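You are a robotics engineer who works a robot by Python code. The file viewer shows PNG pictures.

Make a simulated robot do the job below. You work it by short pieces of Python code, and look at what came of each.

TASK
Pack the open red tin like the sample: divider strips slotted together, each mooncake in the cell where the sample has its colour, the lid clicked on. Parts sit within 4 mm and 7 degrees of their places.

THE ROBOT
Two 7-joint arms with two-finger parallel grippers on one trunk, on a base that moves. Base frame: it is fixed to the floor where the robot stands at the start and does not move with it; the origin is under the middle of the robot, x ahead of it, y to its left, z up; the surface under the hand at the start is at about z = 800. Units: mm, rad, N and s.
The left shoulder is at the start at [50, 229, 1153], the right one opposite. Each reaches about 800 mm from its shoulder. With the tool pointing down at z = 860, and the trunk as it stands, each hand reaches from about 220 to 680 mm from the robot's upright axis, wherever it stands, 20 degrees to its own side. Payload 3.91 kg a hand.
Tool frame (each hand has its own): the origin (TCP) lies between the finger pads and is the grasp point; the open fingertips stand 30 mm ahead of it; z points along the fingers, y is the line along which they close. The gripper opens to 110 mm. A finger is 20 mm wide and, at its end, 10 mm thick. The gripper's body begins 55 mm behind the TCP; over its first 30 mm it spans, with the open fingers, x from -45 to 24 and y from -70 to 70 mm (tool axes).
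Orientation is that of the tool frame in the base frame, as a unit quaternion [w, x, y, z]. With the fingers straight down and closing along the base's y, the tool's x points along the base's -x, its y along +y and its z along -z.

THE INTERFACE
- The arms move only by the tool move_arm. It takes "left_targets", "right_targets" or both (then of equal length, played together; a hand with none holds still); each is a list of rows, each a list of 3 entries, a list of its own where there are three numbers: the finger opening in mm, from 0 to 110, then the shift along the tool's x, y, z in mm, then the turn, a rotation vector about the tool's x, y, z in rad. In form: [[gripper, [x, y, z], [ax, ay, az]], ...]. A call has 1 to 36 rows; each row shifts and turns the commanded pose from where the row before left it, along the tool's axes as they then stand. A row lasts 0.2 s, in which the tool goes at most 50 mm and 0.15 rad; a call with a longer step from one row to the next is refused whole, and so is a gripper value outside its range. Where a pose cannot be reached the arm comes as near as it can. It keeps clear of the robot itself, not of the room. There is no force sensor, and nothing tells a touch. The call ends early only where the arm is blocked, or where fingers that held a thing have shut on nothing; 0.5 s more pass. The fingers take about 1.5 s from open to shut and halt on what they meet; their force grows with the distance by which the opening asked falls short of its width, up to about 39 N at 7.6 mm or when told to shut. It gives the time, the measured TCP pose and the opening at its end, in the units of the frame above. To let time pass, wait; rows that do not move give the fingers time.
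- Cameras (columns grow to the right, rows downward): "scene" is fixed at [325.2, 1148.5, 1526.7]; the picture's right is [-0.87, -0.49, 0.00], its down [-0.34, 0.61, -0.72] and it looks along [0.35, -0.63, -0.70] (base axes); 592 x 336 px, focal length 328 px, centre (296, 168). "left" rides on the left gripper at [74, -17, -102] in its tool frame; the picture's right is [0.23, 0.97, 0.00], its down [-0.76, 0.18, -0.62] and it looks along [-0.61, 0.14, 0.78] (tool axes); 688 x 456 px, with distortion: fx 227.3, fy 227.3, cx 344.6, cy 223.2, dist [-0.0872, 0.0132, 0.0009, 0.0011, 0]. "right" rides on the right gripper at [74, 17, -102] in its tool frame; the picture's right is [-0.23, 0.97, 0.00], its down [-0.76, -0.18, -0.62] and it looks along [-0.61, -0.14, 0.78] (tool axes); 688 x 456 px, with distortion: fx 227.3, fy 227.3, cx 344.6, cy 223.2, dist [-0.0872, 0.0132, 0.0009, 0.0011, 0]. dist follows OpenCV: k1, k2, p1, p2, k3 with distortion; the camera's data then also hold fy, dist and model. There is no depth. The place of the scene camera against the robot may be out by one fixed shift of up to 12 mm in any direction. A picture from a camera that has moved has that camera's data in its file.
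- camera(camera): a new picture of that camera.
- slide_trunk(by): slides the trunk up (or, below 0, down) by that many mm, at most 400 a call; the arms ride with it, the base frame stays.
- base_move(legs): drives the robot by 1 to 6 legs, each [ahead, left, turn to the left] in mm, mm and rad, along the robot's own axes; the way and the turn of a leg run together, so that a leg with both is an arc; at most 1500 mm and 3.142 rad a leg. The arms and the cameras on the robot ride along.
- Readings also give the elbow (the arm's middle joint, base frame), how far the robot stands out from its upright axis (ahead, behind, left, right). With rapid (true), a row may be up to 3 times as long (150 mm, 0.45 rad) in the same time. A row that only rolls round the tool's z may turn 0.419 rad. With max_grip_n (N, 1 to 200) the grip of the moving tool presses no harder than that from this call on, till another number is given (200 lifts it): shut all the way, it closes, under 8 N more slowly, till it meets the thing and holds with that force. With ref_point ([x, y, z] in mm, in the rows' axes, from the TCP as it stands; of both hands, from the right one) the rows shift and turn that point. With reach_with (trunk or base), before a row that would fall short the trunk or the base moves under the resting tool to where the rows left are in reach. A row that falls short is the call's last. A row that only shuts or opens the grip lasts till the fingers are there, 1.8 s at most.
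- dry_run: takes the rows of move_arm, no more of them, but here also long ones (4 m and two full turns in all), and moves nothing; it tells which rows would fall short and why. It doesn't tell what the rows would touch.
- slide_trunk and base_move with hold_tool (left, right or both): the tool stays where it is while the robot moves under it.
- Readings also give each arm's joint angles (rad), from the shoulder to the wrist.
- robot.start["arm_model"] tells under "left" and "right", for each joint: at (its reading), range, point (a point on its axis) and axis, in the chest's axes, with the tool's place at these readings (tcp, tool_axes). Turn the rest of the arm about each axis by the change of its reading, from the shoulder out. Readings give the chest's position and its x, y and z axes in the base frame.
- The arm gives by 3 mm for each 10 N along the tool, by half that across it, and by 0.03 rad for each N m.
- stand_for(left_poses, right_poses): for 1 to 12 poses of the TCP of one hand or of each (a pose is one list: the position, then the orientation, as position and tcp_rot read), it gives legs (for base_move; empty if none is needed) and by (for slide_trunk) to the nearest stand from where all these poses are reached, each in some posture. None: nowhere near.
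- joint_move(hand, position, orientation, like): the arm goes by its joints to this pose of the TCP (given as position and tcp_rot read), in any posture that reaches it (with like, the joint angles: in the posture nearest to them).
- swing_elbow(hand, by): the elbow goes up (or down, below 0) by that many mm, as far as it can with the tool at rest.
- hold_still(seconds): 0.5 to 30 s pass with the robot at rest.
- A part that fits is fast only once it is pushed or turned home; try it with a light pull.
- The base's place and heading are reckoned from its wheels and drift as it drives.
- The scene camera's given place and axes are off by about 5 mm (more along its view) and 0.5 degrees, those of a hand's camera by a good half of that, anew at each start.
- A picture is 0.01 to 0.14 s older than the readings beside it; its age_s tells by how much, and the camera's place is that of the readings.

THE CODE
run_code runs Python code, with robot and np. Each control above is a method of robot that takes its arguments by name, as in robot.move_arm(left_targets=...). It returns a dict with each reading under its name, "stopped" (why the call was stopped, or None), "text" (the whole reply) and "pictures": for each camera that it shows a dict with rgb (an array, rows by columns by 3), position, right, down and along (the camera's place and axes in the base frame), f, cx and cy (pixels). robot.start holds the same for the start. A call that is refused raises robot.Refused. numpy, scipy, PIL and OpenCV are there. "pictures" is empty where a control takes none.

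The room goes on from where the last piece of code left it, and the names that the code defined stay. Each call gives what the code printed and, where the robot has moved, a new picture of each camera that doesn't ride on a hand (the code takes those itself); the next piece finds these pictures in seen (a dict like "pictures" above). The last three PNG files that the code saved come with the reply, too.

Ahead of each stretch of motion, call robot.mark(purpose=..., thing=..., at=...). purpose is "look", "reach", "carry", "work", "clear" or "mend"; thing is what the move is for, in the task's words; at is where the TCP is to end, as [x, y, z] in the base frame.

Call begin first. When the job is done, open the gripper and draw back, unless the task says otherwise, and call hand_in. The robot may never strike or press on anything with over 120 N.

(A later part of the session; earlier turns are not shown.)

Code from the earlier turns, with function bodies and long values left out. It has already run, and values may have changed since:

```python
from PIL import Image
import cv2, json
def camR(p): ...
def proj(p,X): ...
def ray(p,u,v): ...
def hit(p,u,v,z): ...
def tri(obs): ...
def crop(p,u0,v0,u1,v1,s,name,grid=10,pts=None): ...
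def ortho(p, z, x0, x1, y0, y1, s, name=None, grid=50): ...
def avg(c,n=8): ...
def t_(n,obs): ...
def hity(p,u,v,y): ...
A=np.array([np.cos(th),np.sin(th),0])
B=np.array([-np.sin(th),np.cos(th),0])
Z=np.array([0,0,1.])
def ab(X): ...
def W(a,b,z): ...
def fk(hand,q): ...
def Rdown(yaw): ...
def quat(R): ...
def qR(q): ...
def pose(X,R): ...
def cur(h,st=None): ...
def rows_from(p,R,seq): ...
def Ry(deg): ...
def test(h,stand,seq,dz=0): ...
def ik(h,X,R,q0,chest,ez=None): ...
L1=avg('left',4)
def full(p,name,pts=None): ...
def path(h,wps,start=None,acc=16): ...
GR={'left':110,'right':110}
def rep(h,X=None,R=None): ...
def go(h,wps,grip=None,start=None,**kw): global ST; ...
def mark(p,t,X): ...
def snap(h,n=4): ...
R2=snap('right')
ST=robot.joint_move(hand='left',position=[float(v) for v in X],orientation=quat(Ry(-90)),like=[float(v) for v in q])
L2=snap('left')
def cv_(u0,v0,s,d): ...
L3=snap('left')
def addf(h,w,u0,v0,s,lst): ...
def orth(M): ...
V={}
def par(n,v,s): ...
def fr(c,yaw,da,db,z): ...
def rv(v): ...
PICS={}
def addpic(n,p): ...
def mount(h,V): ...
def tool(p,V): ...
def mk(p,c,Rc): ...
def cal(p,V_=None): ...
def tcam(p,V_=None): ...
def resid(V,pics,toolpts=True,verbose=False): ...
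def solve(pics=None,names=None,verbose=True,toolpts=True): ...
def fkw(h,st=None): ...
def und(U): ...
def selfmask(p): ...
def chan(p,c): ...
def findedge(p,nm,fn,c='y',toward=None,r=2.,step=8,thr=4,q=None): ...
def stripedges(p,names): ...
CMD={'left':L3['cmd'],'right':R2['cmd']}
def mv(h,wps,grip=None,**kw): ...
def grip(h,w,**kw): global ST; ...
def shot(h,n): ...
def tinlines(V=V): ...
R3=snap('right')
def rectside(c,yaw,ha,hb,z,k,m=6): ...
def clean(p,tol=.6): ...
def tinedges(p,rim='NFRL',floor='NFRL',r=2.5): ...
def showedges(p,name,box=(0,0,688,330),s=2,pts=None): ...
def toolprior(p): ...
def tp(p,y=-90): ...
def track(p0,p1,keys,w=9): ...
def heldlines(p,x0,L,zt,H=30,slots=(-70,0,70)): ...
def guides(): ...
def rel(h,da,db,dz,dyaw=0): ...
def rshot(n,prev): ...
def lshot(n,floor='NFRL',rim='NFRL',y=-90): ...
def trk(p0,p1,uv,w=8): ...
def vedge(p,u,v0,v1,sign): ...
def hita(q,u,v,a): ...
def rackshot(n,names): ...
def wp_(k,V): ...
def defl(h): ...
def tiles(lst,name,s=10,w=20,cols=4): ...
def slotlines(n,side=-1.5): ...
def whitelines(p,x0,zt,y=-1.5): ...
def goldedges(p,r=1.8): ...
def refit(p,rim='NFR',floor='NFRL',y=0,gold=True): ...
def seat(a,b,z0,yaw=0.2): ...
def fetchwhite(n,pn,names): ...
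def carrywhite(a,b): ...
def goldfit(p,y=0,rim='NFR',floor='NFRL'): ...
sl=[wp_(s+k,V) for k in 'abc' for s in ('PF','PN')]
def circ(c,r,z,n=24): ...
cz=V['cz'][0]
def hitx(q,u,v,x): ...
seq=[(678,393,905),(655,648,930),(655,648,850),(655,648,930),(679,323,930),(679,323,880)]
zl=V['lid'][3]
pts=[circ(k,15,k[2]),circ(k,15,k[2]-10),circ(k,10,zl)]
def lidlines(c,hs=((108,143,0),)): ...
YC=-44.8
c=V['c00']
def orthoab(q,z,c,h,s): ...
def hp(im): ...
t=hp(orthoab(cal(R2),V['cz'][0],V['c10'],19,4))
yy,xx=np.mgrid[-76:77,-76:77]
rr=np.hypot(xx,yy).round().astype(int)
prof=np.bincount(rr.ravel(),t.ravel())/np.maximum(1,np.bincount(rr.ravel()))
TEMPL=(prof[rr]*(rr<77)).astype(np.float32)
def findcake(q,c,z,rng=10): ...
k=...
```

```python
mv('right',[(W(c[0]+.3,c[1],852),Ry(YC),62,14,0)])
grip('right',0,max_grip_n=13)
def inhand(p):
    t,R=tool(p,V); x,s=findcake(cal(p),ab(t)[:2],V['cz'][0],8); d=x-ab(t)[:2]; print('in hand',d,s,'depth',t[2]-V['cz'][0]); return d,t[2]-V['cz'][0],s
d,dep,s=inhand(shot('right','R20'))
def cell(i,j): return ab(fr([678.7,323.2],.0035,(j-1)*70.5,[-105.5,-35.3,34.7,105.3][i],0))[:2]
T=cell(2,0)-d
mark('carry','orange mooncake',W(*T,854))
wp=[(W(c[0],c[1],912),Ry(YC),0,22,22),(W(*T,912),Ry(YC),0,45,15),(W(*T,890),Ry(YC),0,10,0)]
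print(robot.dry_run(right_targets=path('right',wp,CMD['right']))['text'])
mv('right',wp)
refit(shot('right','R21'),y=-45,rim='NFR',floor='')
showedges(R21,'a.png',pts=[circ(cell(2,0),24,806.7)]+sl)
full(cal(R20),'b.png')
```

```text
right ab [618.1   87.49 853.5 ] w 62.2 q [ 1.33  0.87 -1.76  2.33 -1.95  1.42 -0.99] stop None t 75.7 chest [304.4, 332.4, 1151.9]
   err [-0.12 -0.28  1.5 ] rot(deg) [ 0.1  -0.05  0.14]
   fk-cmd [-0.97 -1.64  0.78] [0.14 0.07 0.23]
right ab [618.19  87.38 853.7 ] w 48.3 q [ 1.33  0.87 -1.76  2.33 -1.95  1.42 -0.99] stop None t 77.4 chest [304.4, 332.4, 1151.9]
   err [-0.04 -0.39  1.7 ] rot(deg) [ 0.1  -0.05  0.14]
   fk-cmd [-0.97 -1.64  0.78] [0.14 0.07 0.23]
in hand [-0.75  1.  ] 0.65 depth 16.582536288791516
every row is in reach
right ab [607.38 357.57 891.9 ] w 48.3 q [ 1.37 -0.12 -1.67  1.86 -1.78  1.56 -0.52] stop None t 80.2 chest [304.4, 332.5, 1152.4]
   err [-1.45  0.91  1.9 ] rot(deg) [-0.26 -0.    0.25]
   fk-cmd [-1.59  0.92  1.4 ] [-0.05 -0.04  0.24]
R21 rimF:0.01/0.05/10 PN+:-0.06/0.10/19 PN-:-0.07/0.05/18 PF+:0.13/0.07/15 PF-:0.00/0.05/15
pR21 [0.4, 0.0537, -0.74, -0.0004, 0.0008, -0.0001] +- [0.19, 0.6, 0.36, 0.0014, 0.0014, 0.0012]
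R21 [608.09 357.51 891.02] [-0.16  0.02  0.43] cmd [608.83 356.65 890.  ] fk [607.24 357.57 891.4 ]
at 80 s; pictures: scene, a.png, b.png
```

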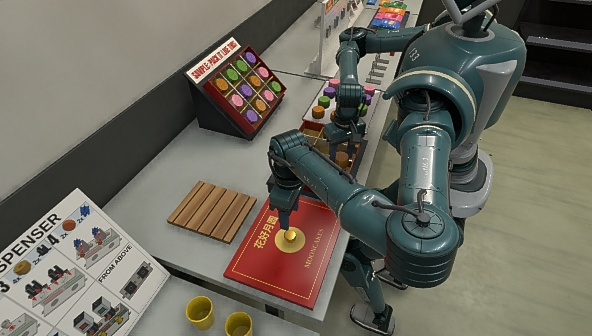

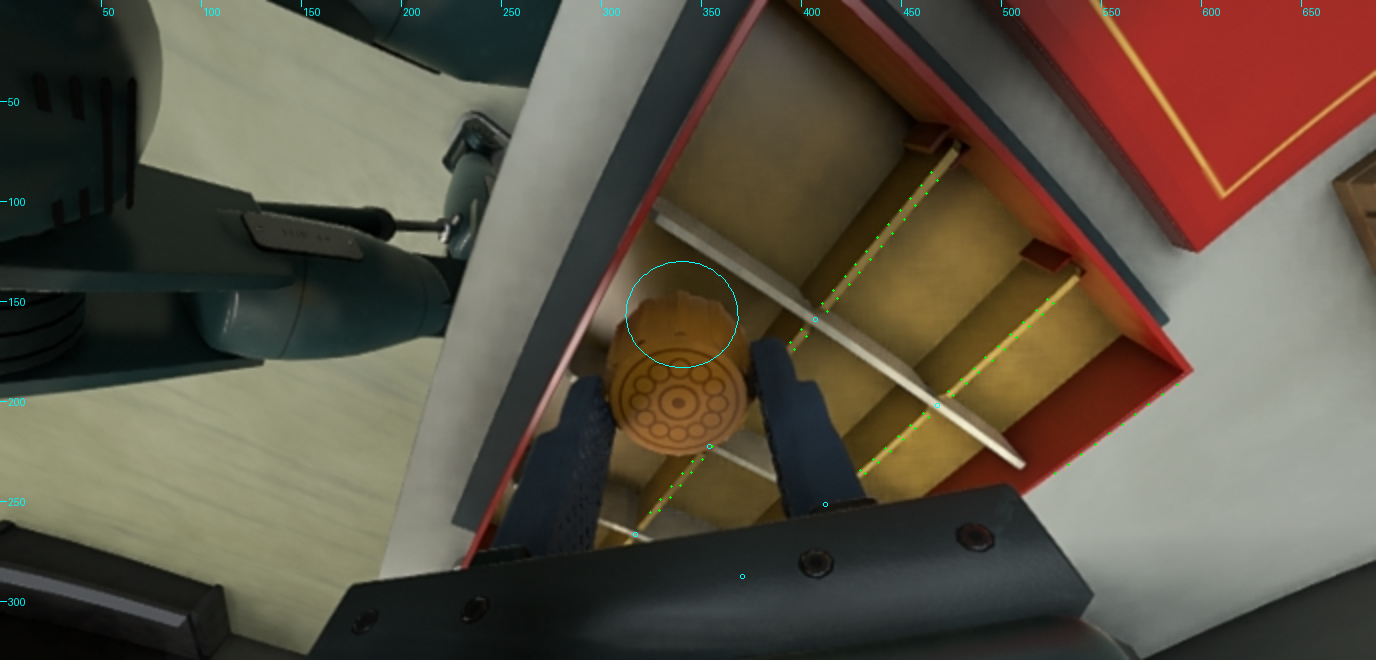

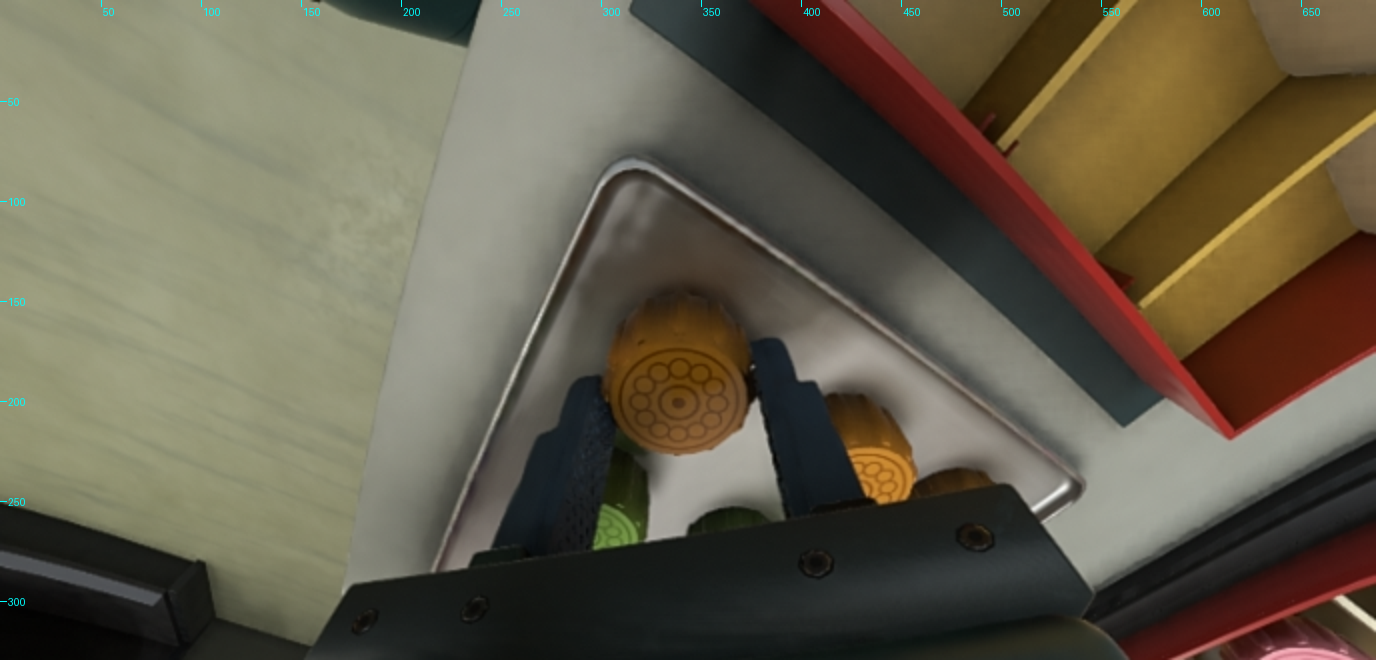

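```python
T=cell(2,0)+[.5,-.3]
mv('right',[(W(*T,853.5),Ry(YC-.1),0,8,0)]); print(defl('right'))
refit(shot('right','R22'),y=-45,rim='NFR',floor='')
print(cell(2,0))
showedges(R22,'a.png',box=(200,40,550,300),s=4,pts=[circ(cell(2,0),24,806.7)]+sl)
print(trk(R20,R22,[proj(cal(R20),W(*V['c00'],cz))],20))
```

```text
right ab [608.07 355.34 856.8 ] w 48.3 q [ 1.32 -0.11 -1.75  1.83 -1.85  1.5  -0.53] stop None t 81.6 chest [304.4, 332.7, 1153.6]
   err [-0.51 -2.01  3.3 ] rot(deg) [0.   0.   0.35]
   fk-cmd [-0.82 -0.61  3.85] [0.05 0.02 0.25]
(np.float64(3.5730389662491007), np.float64(0.26048776977908383))
R22 rimF:-0.08/0.06/11 PN+:-0.08/0.09/17 PN-:-0.05/0.12/19 PF+:0.14/0.07/12 PF-:0.05/0.05/12
pR22 [0.38, 0.0496, -0.3, -0.0005, 0.0, 0.0005] +- [0.21, 0.6, 0.31, 0.0014, 0.0013, 0.0013]
R22 [608.43 356.08 856.47] [-0.01  0.01  0.43] cmd [608.58 357.35 853.5 ] fk [607.76 356.74 857.35]
[608.08 357.65]
[[ 76.7  225.69]]
at 82 s; pictures: scene, a.png
```

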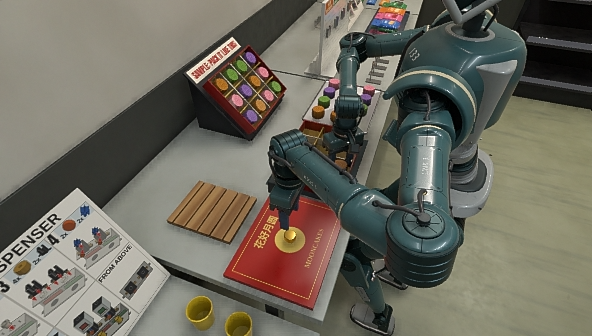

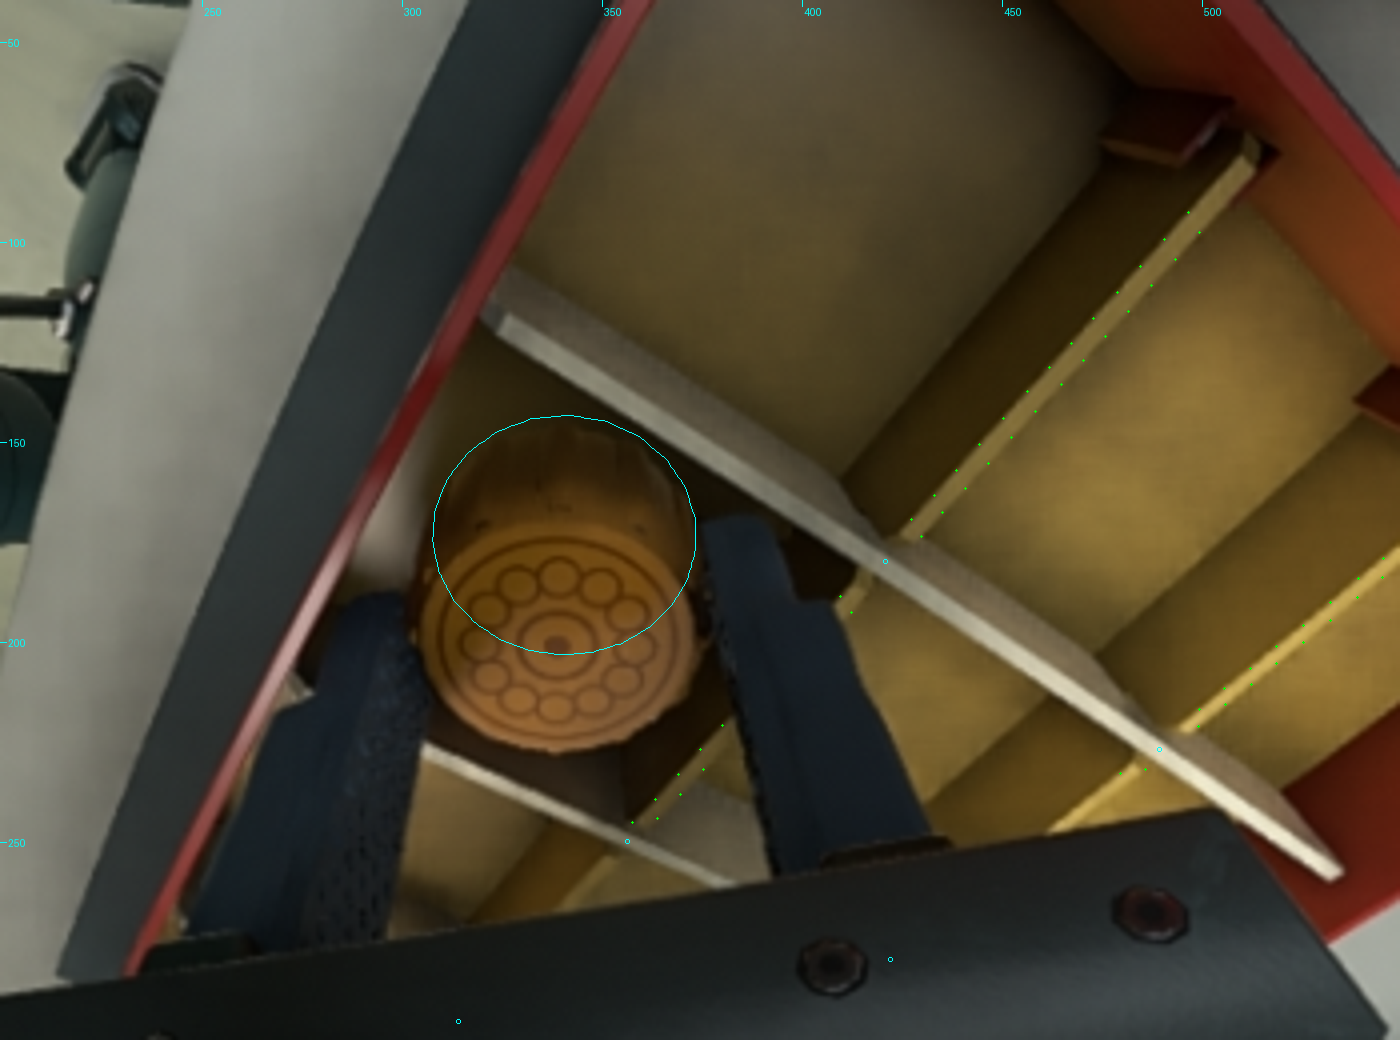

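```python
mark('clear','orange mooncake',W(*T,900))
grip('right',53)
refit(shot('right','R23'),y=-45,rim='NFR',floor='')
x,s=findcake(cal(R23),cell(2,0),839.8,8); print('placed',x-cell(2,0),s)
showedges(R23,'a.png',box=(200,40,550,300),s=4,pts=[circ(cell(2,0),21,839.8)]+sl)
COL={'0':'orange','1':'green','2':'purple','3':'pink'}; NP=[23]
def nshot():
    NP[0]+=1; return shot('right','R%d'%NP[0])
def reachcake(k):
    p=ab(CMD['right'][0]); c=V[k]+[.3,0]; g=GR['right']
    mark('reach',COL[k[1]]+' mooncake',W(*c,852))
    mv('right',[(W(p[0],p[1],878),Ry(YC),g,14,0),(W(p[0],p[1],900),Ry(YC),g,25,20),(W(*c,900),Ry(YC),64,45,22),(W(*c,852),Ry(YC),64,14,0)])
    return inhand(nshot())
reachcake('c01')
L31=shot('left','L31'); full(cal(L31),'b.png',[circ(cell(2,0),21,839.8)]+sl)
full(cal(R24),'c.png',sl)
```

```text
right ab [608.03 357.17 853.6 ] w 53.0 q [ 1.32 -0.11 -1.75  1.83 -1.85  1.5  -0.52] stop None t 82.2 chest [304.7, 332.9, 1153.4]
   err [-0.55 -0.18  0.1 ] rot(deg) [-0.05 -0.1  -0.23]
   fk-cmd [-0.76 -0.84  1.75] [-0.02 -0.1  -0.18]
R23 rimF:-0.06/0.07/12 PN+:-0.09/0.07/15 PN-:-0.01/0.08/19 PF+:0.15/0.10/12 PF-:0.04/0.06/12
pR23 [0.0441, 0.0028, -0.68, -0.0004, 0.0004, 0.0003] +- [0.21, 0.59, 0.32, 0.0014, 0.0013, 0.0013]
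R23 [608.64 356.87 853.91] [-0.06 -0.08 -0.09] cmd [608.58 357.35 853.5 ] fk [607.81 356.51 855.25]
placed [-0.25  0.  ] 0.63
right ab [690.74  88.72 851.3 ] w 63.5 q [ 1.36  0.76 -1.71  2.07 -1.84  1.4  -1.16] stop None t 85.1 chest [304.8, 332.9, 1153.4]
   err [-1.18  0.56 -0.7 ] rot(deg) [-0.31  0.41  0.03]
   fk-cmd [-0.26  1.02  1.47] [-0.14  0.33  0.05]
in hand [ 0.75 -0.5 ] 0.66 depth 16.3622045919916
at 85 s; pictures: scene, a.png, b.png, c.png
```

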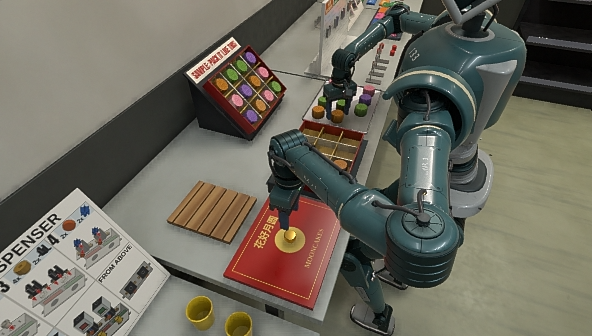

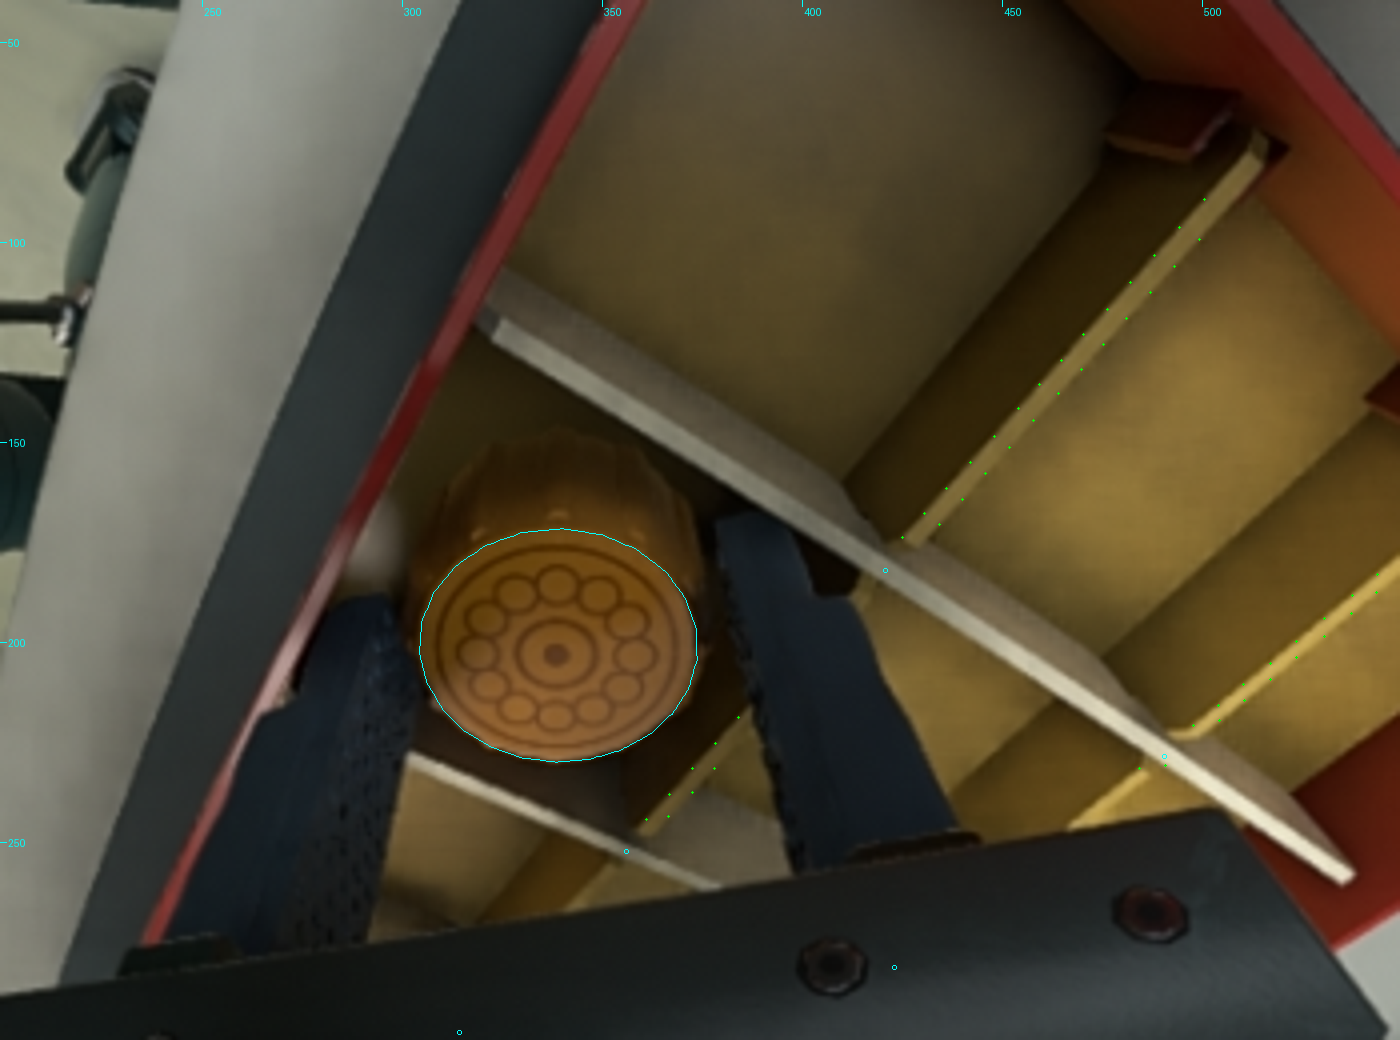

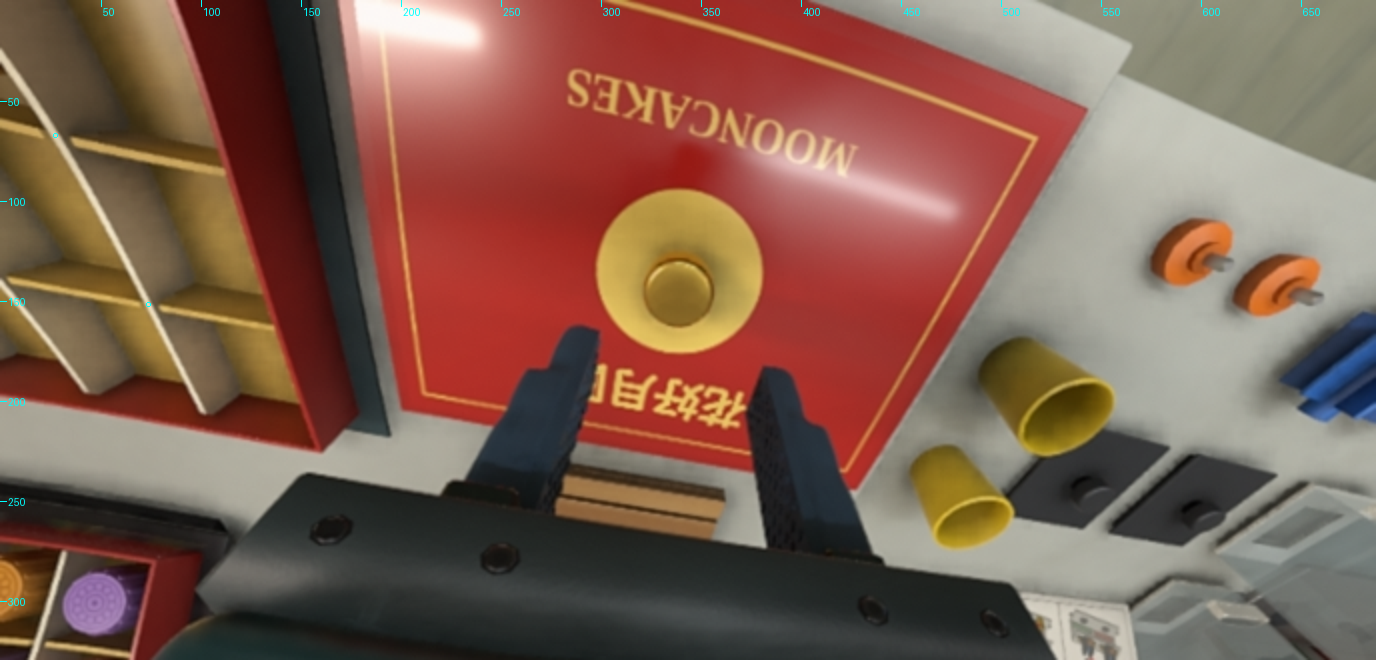

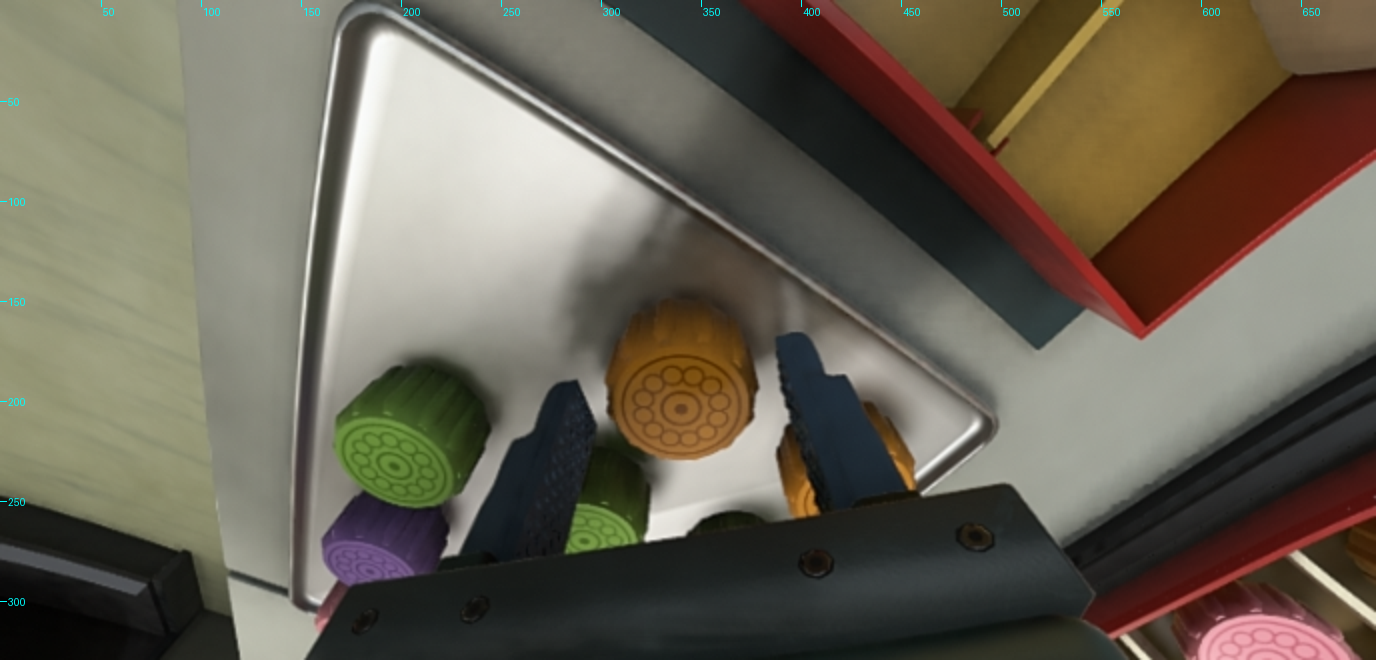

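```python
for i in range(3): par('Q%d'%i,[252.8+70*i,.0035,834.7],[1.5,.01,1.5])
def whiteedges(p,r=3):
    for i in range(3):
        for s in (1,-1):
            def fn(V,p,i=i,s=s):
                b,y,z=V['Q%d'%i]; return fr([678.7,b],y,-95,s*1.62,z),fr([678.7,b],y,95,s*1.62,z)
            findedge(p,'Q%d'%i+'+-'[s<0],fn,'b',-s*B,r=r,thr=10)
    clean(p,.4)
def gridfit(p,verbose=False):
    n=p['name']; p['edges']=[]
    for r in (3,1.5):
        tinedges(p,floor='',r=r); goldedges(p,min(r,2)); whiteedges(p,min(r,2.5))
        solve([n],['p'+n],verbose and r<2,False)
PLACED={}
def placecake(k,i,j):
    name=COL[k[1]]+' mooncake'
    grip('right',0)
    w=ST['right_width']; assert 44<w<52,w
    p=ab(CMD['right'][0]); T=cell(i,j)+[.4,0]
    mark('carry',name,W(*T,855))
    mv('right',[(W(p[0],p[1],914),Ry(YC),0,22,22),(W(*T,914),Ry(YC),0,45,18),(W(*T,880),Ry(YC),0,14,0),(W(*T,854.5),Ry(YC),0,8,0)])
    d=defl('right'); print('defl',d); assert d[0]<4.8 and d[1]<.8
    mark('clear',name,W(*T,900))
    grip('right',float(min(53,w+4.5)))
    p=nshot(); gridfit(p); x,s=findcake(cal(p),cell(i,j),839.8,8); PLACED[(i,j)]=(k,x-cell(i,j),s)
    print('PLACED',k,(i,j),x-cell(i,j),s,'tcp off',ab(tool(p,V)[0])[:2]-cell(i,j))
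    assert np.linalg.norm(x-cell(i,j))<3.2
    return p
def sheet(ps,name):
    o=Image.new('RGB',(688*2,330*((len(ps)+1)//2)))
    for i,p in enumerate(ps): o.paste(Image.fromarray(p['rgb'][:330]),(688*(i%2),330*(i//2)))
    o.save(name)
def runlist(lst,nxt):
    ps=[]
    try:
        for n,(k,i,j) in enumerate(lst):
            ps.append(placecake(k,i,j))
            k2=lst[n+1][0] if n+1<len(lst) else nxt
            if k2:
                d,dep,s=reachcake(k2); ps.append(PICS['R%d'%NP[0]]); assert s>.35 and np.linalg.norm(d)<2.8
    finally:
        if ps: sheet(ps,'a.png')
runlist([('c01',1,1),('c02',3,2)],'c10')
```

```text
right ab [690.77  88.91 851.6 ] w 48.2 q [ 1.36  0.76 -1.71  2.07 -1.84  1.4  -1.16] stop None t 86.7 chest [304.8, 332.9, 1153.4]
   err [-1.15  0.75 -0.4 ] rot(deg) [-0.15  0.2   0.03]
   fk-cmd [-0.62  1.31  1.64] [-0.13  0.28  0.17]
right ab [680.93 288.83 856.2 ] w 48.2 q [ 1.36  0.12 -1.72  1.81 -1.81  1.46 -0.79] stop None t 89.8 chest [304.6, 332.8, 1153.3]
   err [1.7  0.93 1.7 ] rot(deg) [-0.31  0.41  0.14]
   fk-cmd [0.72 0.37 1.82] [-0.29  0.36  0.13]
defl (np.float64(1.7576019430696306), np.float64(0.475236220649436))
right ab [680.47 288.49 855.  ] w 52.8 q [ 1.36  0.12 -1.72  1.81 -1.81  1.45 -0.79] stop None t 90.3 chest [304.8, 332.9, 1153.2]
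   err [1.25 0.59 0.5 ] rot(deg) [-0.31  0.41  0.14]
   fk-cmd [0.53 0.67 0.78] [-0.21  0.38  0.15]
PLACED c01 (1, 1) [ 1.75 -0.5 ] 0.64 tcp off [1.28 0.19]
right ab [765.31  87.94 851.9 ] w 64.1 q [ 1.38  0.63 -1.68  1.77 -1.77  1.39 -1.34] stop None t 93.2 chest [304.8, 333.0, 1153.2]
   err [-0.34 -0.2  -0.1 ] rot(deg) [-0.26 -0.    0.14]
   fk-cmd [0.17 1.31 0.7 ] [-0.24  0.01  0.12]
in hand [ 0.25 -1.  ] 0.64 depth 15.963749956979996
right ab [765.3   87.84 851.8 ] w 47.8 q [ 1.38  0.63 -1.68  1.77 -1.77  1.39 -1.34] stop None t 94.7 chest [304.8, 332.9, 1153.2]
   err [-0.36 -0.3  -0.2 ] rot(deg) [-0.26 -0.    0.14]
   fk-cmd [0.16 1.21 0.7 ] [-0.24  0.01  0.12]
right ab [749.38 430.43 854.2 ] w 47.8 q [ 1.36 -0.4  -1.71  1.03 -1.72  1.43 -1.05] stop None t 98.7 chest [305.4, 333.1, 1154.2]
   err [ 0.15  1.68 -0.3 ] rot(deg) [-0.26 -0.    0.14]
   fk-cmd [1.11 1.06 0.91] [-0.29  0.    0.19]
defl (np.float64(0.3059203953392853), np.float64(0.3454811550803979))
right ab [749.48 430.42 854.2 ] w 51.6 q [ 1.36 -0.4  -1.71  1.03 -1.72  1.43 -1.05] stop None t 99.3 chest [305.4, 333.1, 1154.2]
   err [ 0.25  1.67 -0.3 ] rot(deg) [-0.26 -0.    0.14]
   fk-cmd [1.11 1.06 0.91] [-0.29  0.    0.19]
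PLACED c02 (3, 2) [1.25 0.  ] 0.65 tcp off [0.9 0.6]
right ab [616.6   15.55 853.5 ] w 64.3 q [ 1.38  1.13 -1.81  2.34 -1.93  1.34 -1.24] stop None t 103.2 chest [305.3, 333.1, 1154.5]
   err [-1.92  1.61  1.5 ] rot(deg) [-0.21 -0.15  0.25]
   fk-cmd [-0.71  0.23  2.83] [-0.27 -0.15  0.2 ]
in hand [ 2.   -0.75] 0.67 depth 17.931667216132723
at 103 s; pictures: scene, a.png
```

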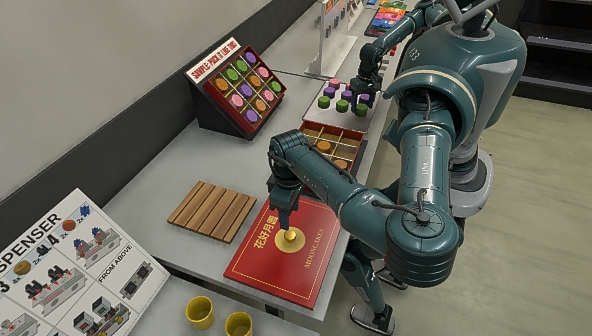

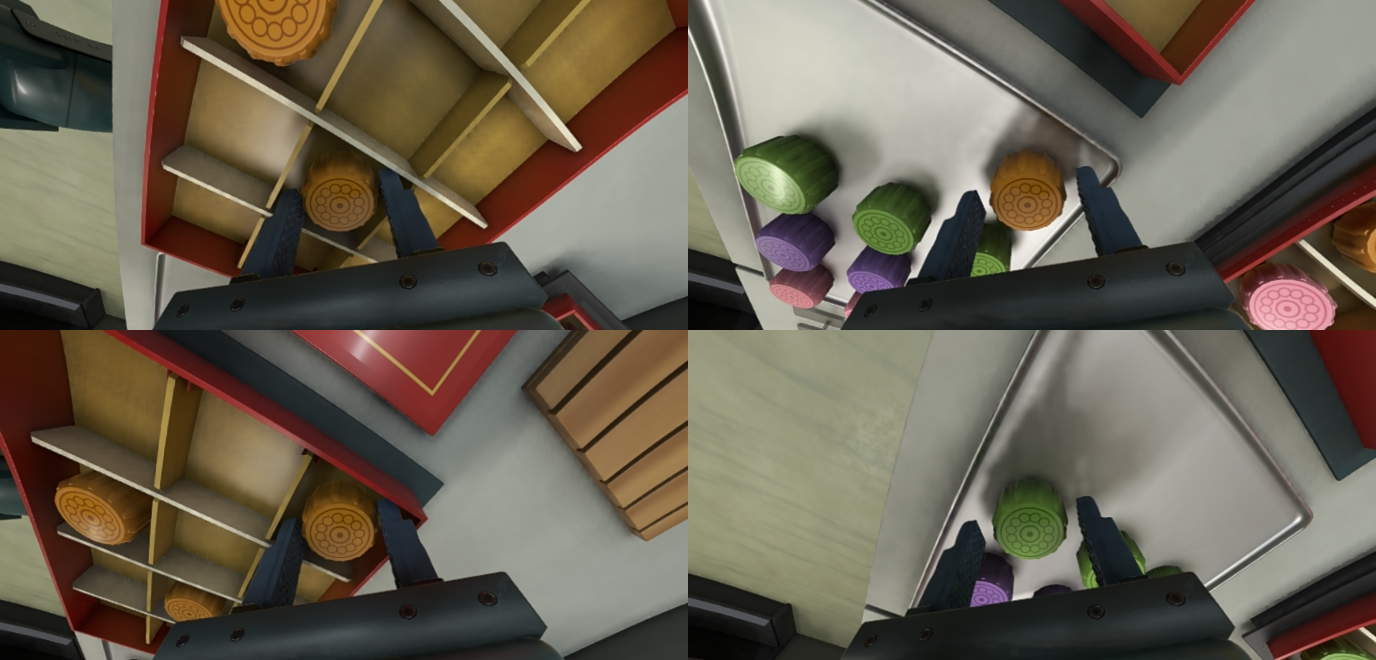

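```python
def placecake(k,i,j):
    name=COL[k[1]]+' mooncake'
    grip('right',0)
    w=ST['right_width']; assert 44<w<52,w
    d,dep,s=inhand(nshot()); ex=np.array([1,-1])/2**.5; d=ex*(d@ex) if s>.35 else 0*ex
    p=ab(CMD['right'][0]); T=cell(i,j)-.5*d; z=838.5+dep
    wp=[(W(p[0],p[1],914),Ry(YC),0,22,22),(W(*T,914),Ry(YC),0,45,18),(W(*T,880),Ry(YC),0,14,0),(W(*T,z),Ry(YC),0,8,0)]
    t=robot.dry_run(right_targets=path('right',wp,CMD['right']))['text']; assert t.startswith('every'),t
    mark('carry',name,W(*T,z))
    mv('right',wp)
    d=defl('right'); print('defl',d); assert d[0]<4.8 and d[1]<.8
    mark('clear',name,W(*T,900))
    grip('right',float(min(53,w+4.7)))
    p=nshot(); gridfit(p); x,s=findcake(cal(p),cell(i,j),839.8,8); PLACED[(i,j)]=(k,x-cell(i,j),s)
    print('PLACED',k,(i,j),x-cell(i,j),s,'tcp off',ab(tool(p,V)[0])[:2]-cell(i,j))
    assert np.linalg.norm(x-cell(i,j))<3.0
    return p
runlist([('c10',0,0),('c11',1,2),('c12',2,2)],'c20')
```

```text
right ab [616.59  15.45 853.2 ] w 48.0 q [ 1.37  1.13 -1.81  2.34 -1.93  1.34 -1.24] stop None t 104.6 chest [305.4, 333.1, 1154.5]
   err [-1.93  1.51  1.2 ] rot(deg) [-0.21 -0.15  0.25]
   fk-cmd [-0.77  0.6   2.54] [-0.15 -0.13  0.2 ]
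in hand [ 1.25 -1.5 ] 0.66 depth 17.616629659271666
right ab [607.49 219.1  857.6 ] w 48.0 q [ 1.36  0.35 -1.79  2.2  -1.9   1.46 -0.61] stop None t 107.9 chest [305.1, 333.1, 1152.9]
   err [-0.39  0.96  1.48] rot(deg) [-0.31 -0.1   0.25]
   fk-cmd [-0.11  1.43  1.83] [-0.21 -0.01  0.13]
defl (np.float64(1.656485672545955), np.float64(0.24324813281380644))
right ab [607.49 219.1  857.5 ] w 52.9 q [ 1.36  0.35 -1.79  2.2  -1.9   1.46 -0.61] stop None t 108.2 chest [305.1, 333.1, 1152.9]
   err [-0.39  0.96  1.38] rot(deg) [-0.21 -0.15  0.25]
   fk-cmd [-0.11  1.43  1.83] [-0.21 -0.01  0.24]
PLACED c10 (0, 0) [-0.5   0.25] 0.61 tcp off [-1.58  1.72]
right ab [690.08  14.23 853.5 ] w 63.8 q [ 1.42  0.98 -1.77  2.08 -1.81  1.34 -1.36] stop None t 111.0 chest [305.6, 333.0, 1151.7]
   err [-2.26  0.1   1.5 ] rot(deg) [-0.21  0.1  -0.22]
   fk-cmd [-1.4  -0.42  2.31] [-0.31  0.19 -0.2 ]
in hand [1.5  0.25] 0.65 depth 17.535112892970346
right ab [690.17  14.12 853.3 ] w 47.6 q [ 1.42  0.98 -1.77  2.08 -1.81  1.34 -1.36] stop None t 112.7 chest [305.6, 332.9, 1151.7]
   err [-2.17 -0.01  1.3 ] rot(deg) [-0.21  0.1  -0.22]
   fk-cmd [-1.2  -0.17  2.28] [-0.21  0.13 -0.2 ]
in hand [ 0.5 -0.5] 0.65 depth 17.416762743474806
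right ab [749.93 288.67 857.9 ] w 47.4 q [ 1.42  0.07 -1.74  1.55 -1.72  1.4  -0.99] stop None t 116.0 chest [304.1, 332.7, 1153.1]
   err [0.85 0.27 1.98] rot(deg) [-0.26 -0.   -0.22]
   fk-cmd [0.   0.76 1.59] [-0.22  0.08 -0.27]
defl (np.float64(1.785010627542647), np.float64(0.35454579409925796))
right ab [750.59 289.78 855.7 ] w 52.4 q [ 1.42  0.07 -1.74  1.55 -1.72  1.39 -0.99] stop None t 116.5 chest [304.2, 332.8, 1152.9]
   err [ 1.52  1.39 -0.22] rot(deg) [-0.26 -0.   -0.22]
   fk-cmd [ 0.84  0.11 -0.37] [-0.33 -0.07 -0.31]
PLACED c11 (1, 2) [ 1.5 -0.5] 0.64 tcp off [0.71 0.38]
right ab [766.61  16.51 852.6 ] w 62.4 q [ 1.42  0.81 -1.73  1.77 -1.73  1.34 -1.51] stop None t 119.6 chest [304.3, 332.8, 1153.0]
   err [0.27 1.77 0.6 ] rot(deg) [ 0.    0.   -0.22]
   fk-cmd [-0.34  1.29  1.  ] [-0.    0.13 -0.17]
in hand [-0.75 -0.75] 0.66 depth 16.150814631444177
right ab [766.43  16.64 853.  ] w 48.1 q [ 1.42  0.81 -1.73  1.77 -1.73  1.34 -1.51] stop None t 121.0 chest [304.3, 332.8, 1153.0]
   err [0.09 1.9  1.  ] rot(deg) [ 0.    0.   -0.22]
   fk-cmd [-0.55  1.56  1.05] [ 0.02  0.14 -0.12]
in hand [ 0.5 -0.5] 0.65 depth 16.39566825666691
right ab [749.44 357.36 855.9 ] w 48.1 q [ 1.41 -0.14 -1.73  1.35 -1.7   1.41 -0.98] stop None t 124.7 chest [304.5, 332.9, 1149.9]
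   err [ 0.61 -1.04  1.  ] rot(deg) [ 0.    0.   -0.22]
   fk-cmd [-0.2   0.01  1.1 ] [ 0.01  0.11 -0.19]
defl (np.float64(1.0532164433788012), np.float64(0.21446643992686576))
right ab [748.79 358.46 853.8 ] w 53.0 q [ 1.41 -0.14 -1.73  1.35 -1.7   1.4  -0.98] stop None t 125.3 chest [304.6, 332.9, 1149.8]
   err [-0.04  0.07 -1.1 ] rot(deg) [ 0.    0.   -0.22]
   fk-cmd [ 0.31 -0.1  -0.09] [ 0.04  0.08 -0.21]
PLACED c12 (2, 2) [ 0.5  -0.75] 0.65 tcp off [-0.13 -0.12]
right ab [617.62 -57.16 854.6 ] w 62.7 q [ 1.46  1.33 -1.88  2.26 -1.86  1.28 -1.52] stop None t 129.2 chest [304.6, 332.7, 1152.1]
   err [-1.1   2.57  2.6 ] rot(deg) [-0.    0.26 -0.12]
   fk-cmd [-0.85  2.41  1.14] [-0.07  0.19 -0.11]
in hand [ 0.75 -3.25] 0.65 depth 17.945773880536535
Traceback (most recent call last):
  File "code51", line 18, in <module>
    runlist([('c10',0,0),('c11',1,2),('c12',2,2)],'c20')
    ~~~~~~~^^^^^^^^^^^^^^^^^^^^^^^^^^^^^^^^^^^^^^^^^^^^^
  File "code50", line 40, in runlist
    d,dep,s=reachcake(k2); ps.append(PICS['R%d'%NP[0]]); assert s>.35 and np.linalg.norm(d)<2.8
                                                                ^^^^^^^^^^^^^^^^^^^^^^^^^^^^^^^
AssertionError
at 129 s; pictures: scene, a.png
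```

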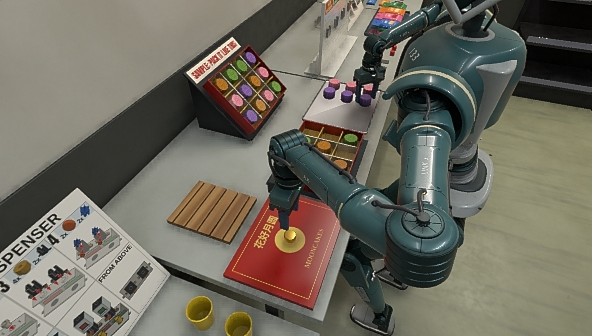

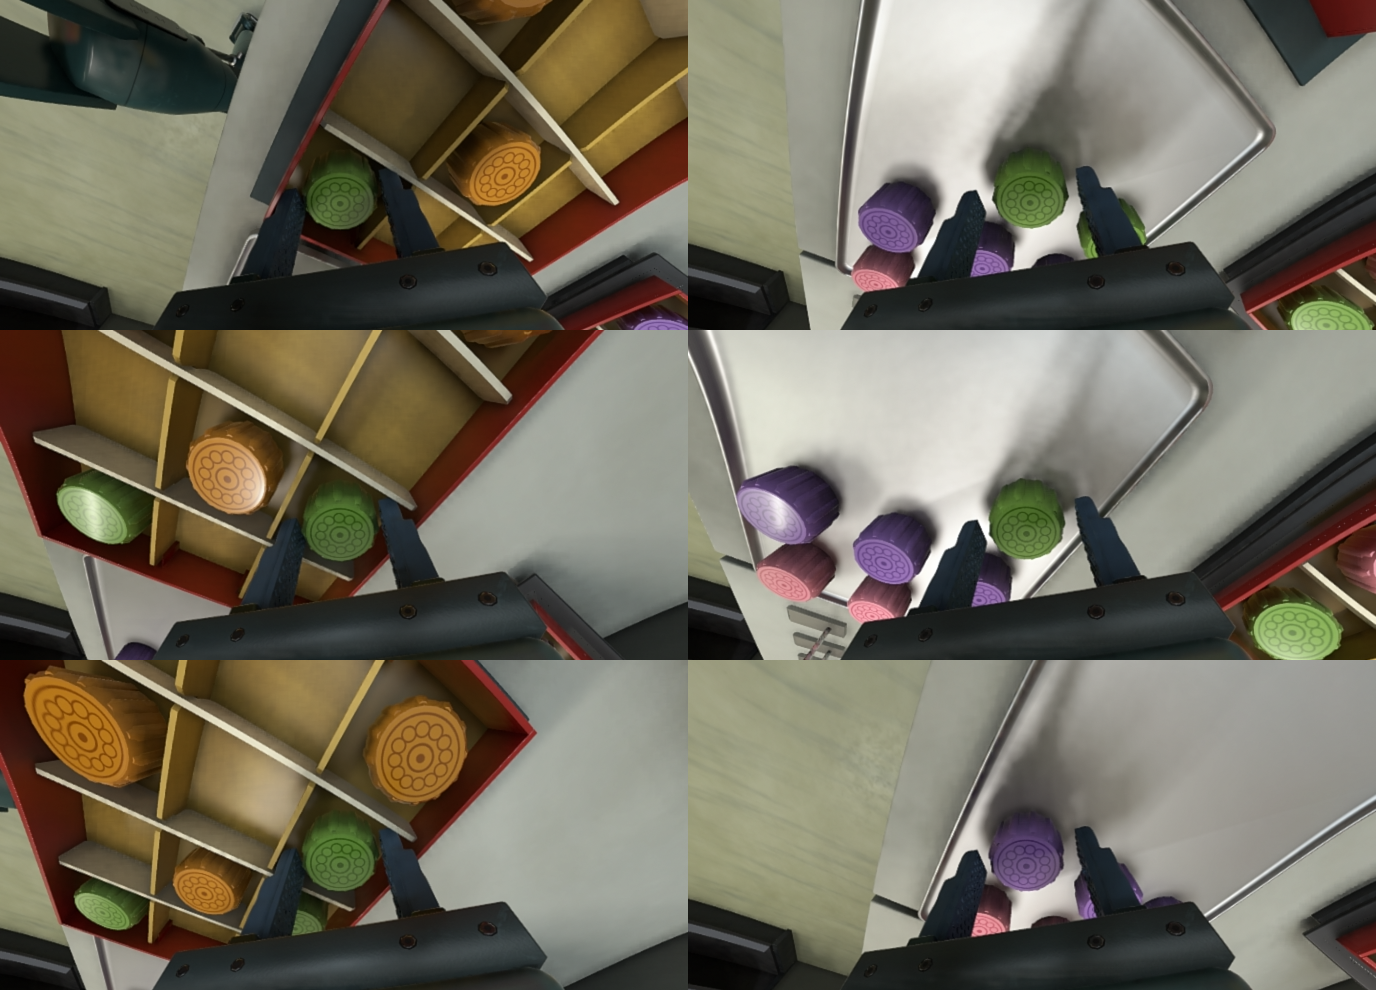

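```python
mv('right',[(*rel('right',.6,-2.0,0),56,4,0)])
V['c30']=V['c30']+[.7,-1.5]; V['c21']=V['c21']+[.5,-.7]; V['c31']=V['c31']+[.5,-1]; V['c22']=V['c22']+[0,-1]; V['c32']=V['c32']+[0,-1]
runlist([('c20',3,0),('c21',2,1),('c22',0,2)],'c30')
```

```text
right ab [620.3  -60.27 854.1 ] w 55.7 q [ 1.46  1.34 -1.87  2.25 -1.85  1.28 -1.54] stop None t 129.9 chest [304.7, 332.7, 1152.1]
   err [0.97 1.45 2.1 ] rot(deg) [ 0.1   0.21 -0.12]
   fk-cmd [0.05 1.37 1.16] [ 0.02  0.19 -0.17]
right ab [620.3  -60.27 854.1 ] w 47.8 q [ 1.46  1.34 -1.87  2.25 -1.86  1.28 -1.54] stop None t 131.1 chest [304.7, 332.6, 1152.1]
   err [0.97 1.45 2.1 ] rot(deg) [ 0.1   0.21 -0.12]
   fk-cmd [0.3  1.03 1.16] [-0.05  0.11 -0.14]
in hand [-0.5  0.5] 0.64 depth 17.27830067822174
right ab [607.6  428.38 856.7 ] w 47.8 q [ 1.38 -0.35 -1.79  1.57 -1.75  1.42 -0.55] stop None t 135.5 chest [304.2, 333.0, 1153.4]
   err [-0.48  0.37  0.92] rot(deg) [ 0.1   0.21 -0.12]
   fk-cmd [-1.21  0.63  0.15] [-0.01  0.22 -0.11]
defl (np.float64(0.5345586207378119), np.float64(0.24623617956947494))
right ab [607.69 428.26 856.6 ] w 52.8 q [ 1.38 -0.35 -1.79  1.57 -1.75  1.42 -0.55] stop None t 136.1 chest [304.2, 333.0, 1153.4]
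   err [-0.39  0.26  0.82] rot(deg) [ 0.1   0.21 -0.12]
   fk-cmd [-1.87  0.6   0.25] [0.01 0.24 0.  ]
PLACED c20 (3, 0) [-0.25 -0.25] 0.62 tcp off [ 0.47 -0.75]
right ab [691.02 -60.39 855.1 ] w 64.8 q [ 1.48  1.15 -1.83  2.01 -1.76  1.29 -1.6 ] stop None t 140.1 chest [304.2, 332.6, 1154.3]
   err [-2.05 -0.19  3.1 ] rot(deg) [-0.15  0.2   0.03]
   fk-cmd [-1.88  0.39  4.37] [-0.26  0.16 -0.04]
in hand [ 0.75 -0.25] 0.66 depth 19.534403959990755
right ab [691.59 -59.96 855.8 ] w 47.4 q [ 1.48  1.15 -1.83  2.01 -1.76  1.29 -1.6 ] stop None t 141.7 chest [304.2, 332.6, 1154.3]
   err [-1.48  0.23  3.8 ] rot(deg) [-0.1   0.05  0.03]
   fk-cmd [-2.26  0.53  4.81] [-0.24  0.08  0.02]
in hand [ 0.75 -1.  ] 0.65 depth 19.722187712412847
right ab [677.86 357.89 859.7 ] w 47.4 q [ 1.44 -0.12 -1.78  1.61 -1.71  1.39 -0.74] stop None t 145.6 chest [305.0, 332.5, 1151.2]
   err [-0.28 -0.44  1.48] rot(deg) [-0.15  0.2   0.03]
   fk-cmd [ 0.61 -0.42 -0.43] [-0.4   0.12  0.09]
defl (np.float64(0.5245718136574169), np.float64(0.42404806037673926))
right ab [678.4  358.83 856.9 ] w 52.4 q [ 1.44 -0.12 -1.78  1.61 -1.71  1.39 -0.74] stop None t 146.2 chest [305.0, 332.5, 1151.2]
   err [ 0.26  0.49 -1.32] rot(deg) [-0.1   0.05  0.03]
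   fk-cmd [ 0.48 -0.27 -1.32] [-0.33  0.17 -0.06]
PLACED c21 (2, 1) [ 0.75 -0.5 ] 0.62 tcp off [0.31 0.19]
right ab [764.99 -58.34 851.4 ] w 63.2 q [ 1.47  0.95 -1.79  1.72 -1.68  1.28 -1.72] stop None t 149.8 chest [302.5, 332.9, 1153.6]
   err [-1.68  1.1  -0.6 ] rot(deg) [-0.05  0.15  0.14]
   fk-cmd [-3.33  1.33  0.35] [-0.06  0.09  0.08]
in hand [ 1.5  -0.75] 0.67 depth 15.313090247004993
right ab [765.02 -58.14 851.7 ] w 47.5 q [ 1.47  0.95 -1.79  1.72 -1.68  1.29 -1.72] stop None t 151.4 chest [302.5, 332.9, 1153.6]
   err [-1.65  1.3  -0.3 ] rot(deg) [-0.05  0.15  0.14]
   fk-cmd [-2.96  1.44  0.96] [-0.04  0.04  0.08]
in hand [ 1. -1.] 0.65 depth 15.818506925687643
right ab [748.65 219.63 856.2 ] w 47.6 q [ 1.47  0.28 -1.79  1.71 -1.7   1.34 -1.05] stop None t 154.9 chest [305.0, 333.0, 1152.8]
   err [-0.42  1.18  1.88] rot(deg) [-0.05  0.15  0.14]
   fk-cmd [-0.63  1.14  2.01] [-0.03  0.09  0.16]
defl (np.float64(1.9472127884512247), np.float64(0.18532072046729264))
right ab [748.66 219.73 856.2 ] w 52.3 q [ 1.47  0.28 -1.79  1.71 -1.7   1.34 -1.05] stop None t 155.2 chest [305.0, 332.9, 1152.7]
   err [-0.41  1.28  1.88] rot(deg) [-0.05  0.15  0.14]
   fk-cmd [-0.64  1.04  1.91] [-0.03  0.09  0.16]
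PLACED c22 (0, 2) [-0.5 -0.5] 0.61 tcp off [-1.59  0.62]
right ab [ 618.82 -134.84  854.3 ] w 64.6 q [ 1.47  1.49 -1.85  2.12 -1.79  1.25 -1.84] stop None t 158.6 chest [302.8, 332.8, 1153.2]
   err [-0.87  0.68  2.3 ] rot(deg) [-0.05  0.15  0.03]
   fk-cmd [-2.88  2.08  1.68] [0.05 0.17 0.05]
in hand [ 0.5  -0.25] 0.66 depth 18.059953691382475
at 159 s; pictures: scene, a.png
```

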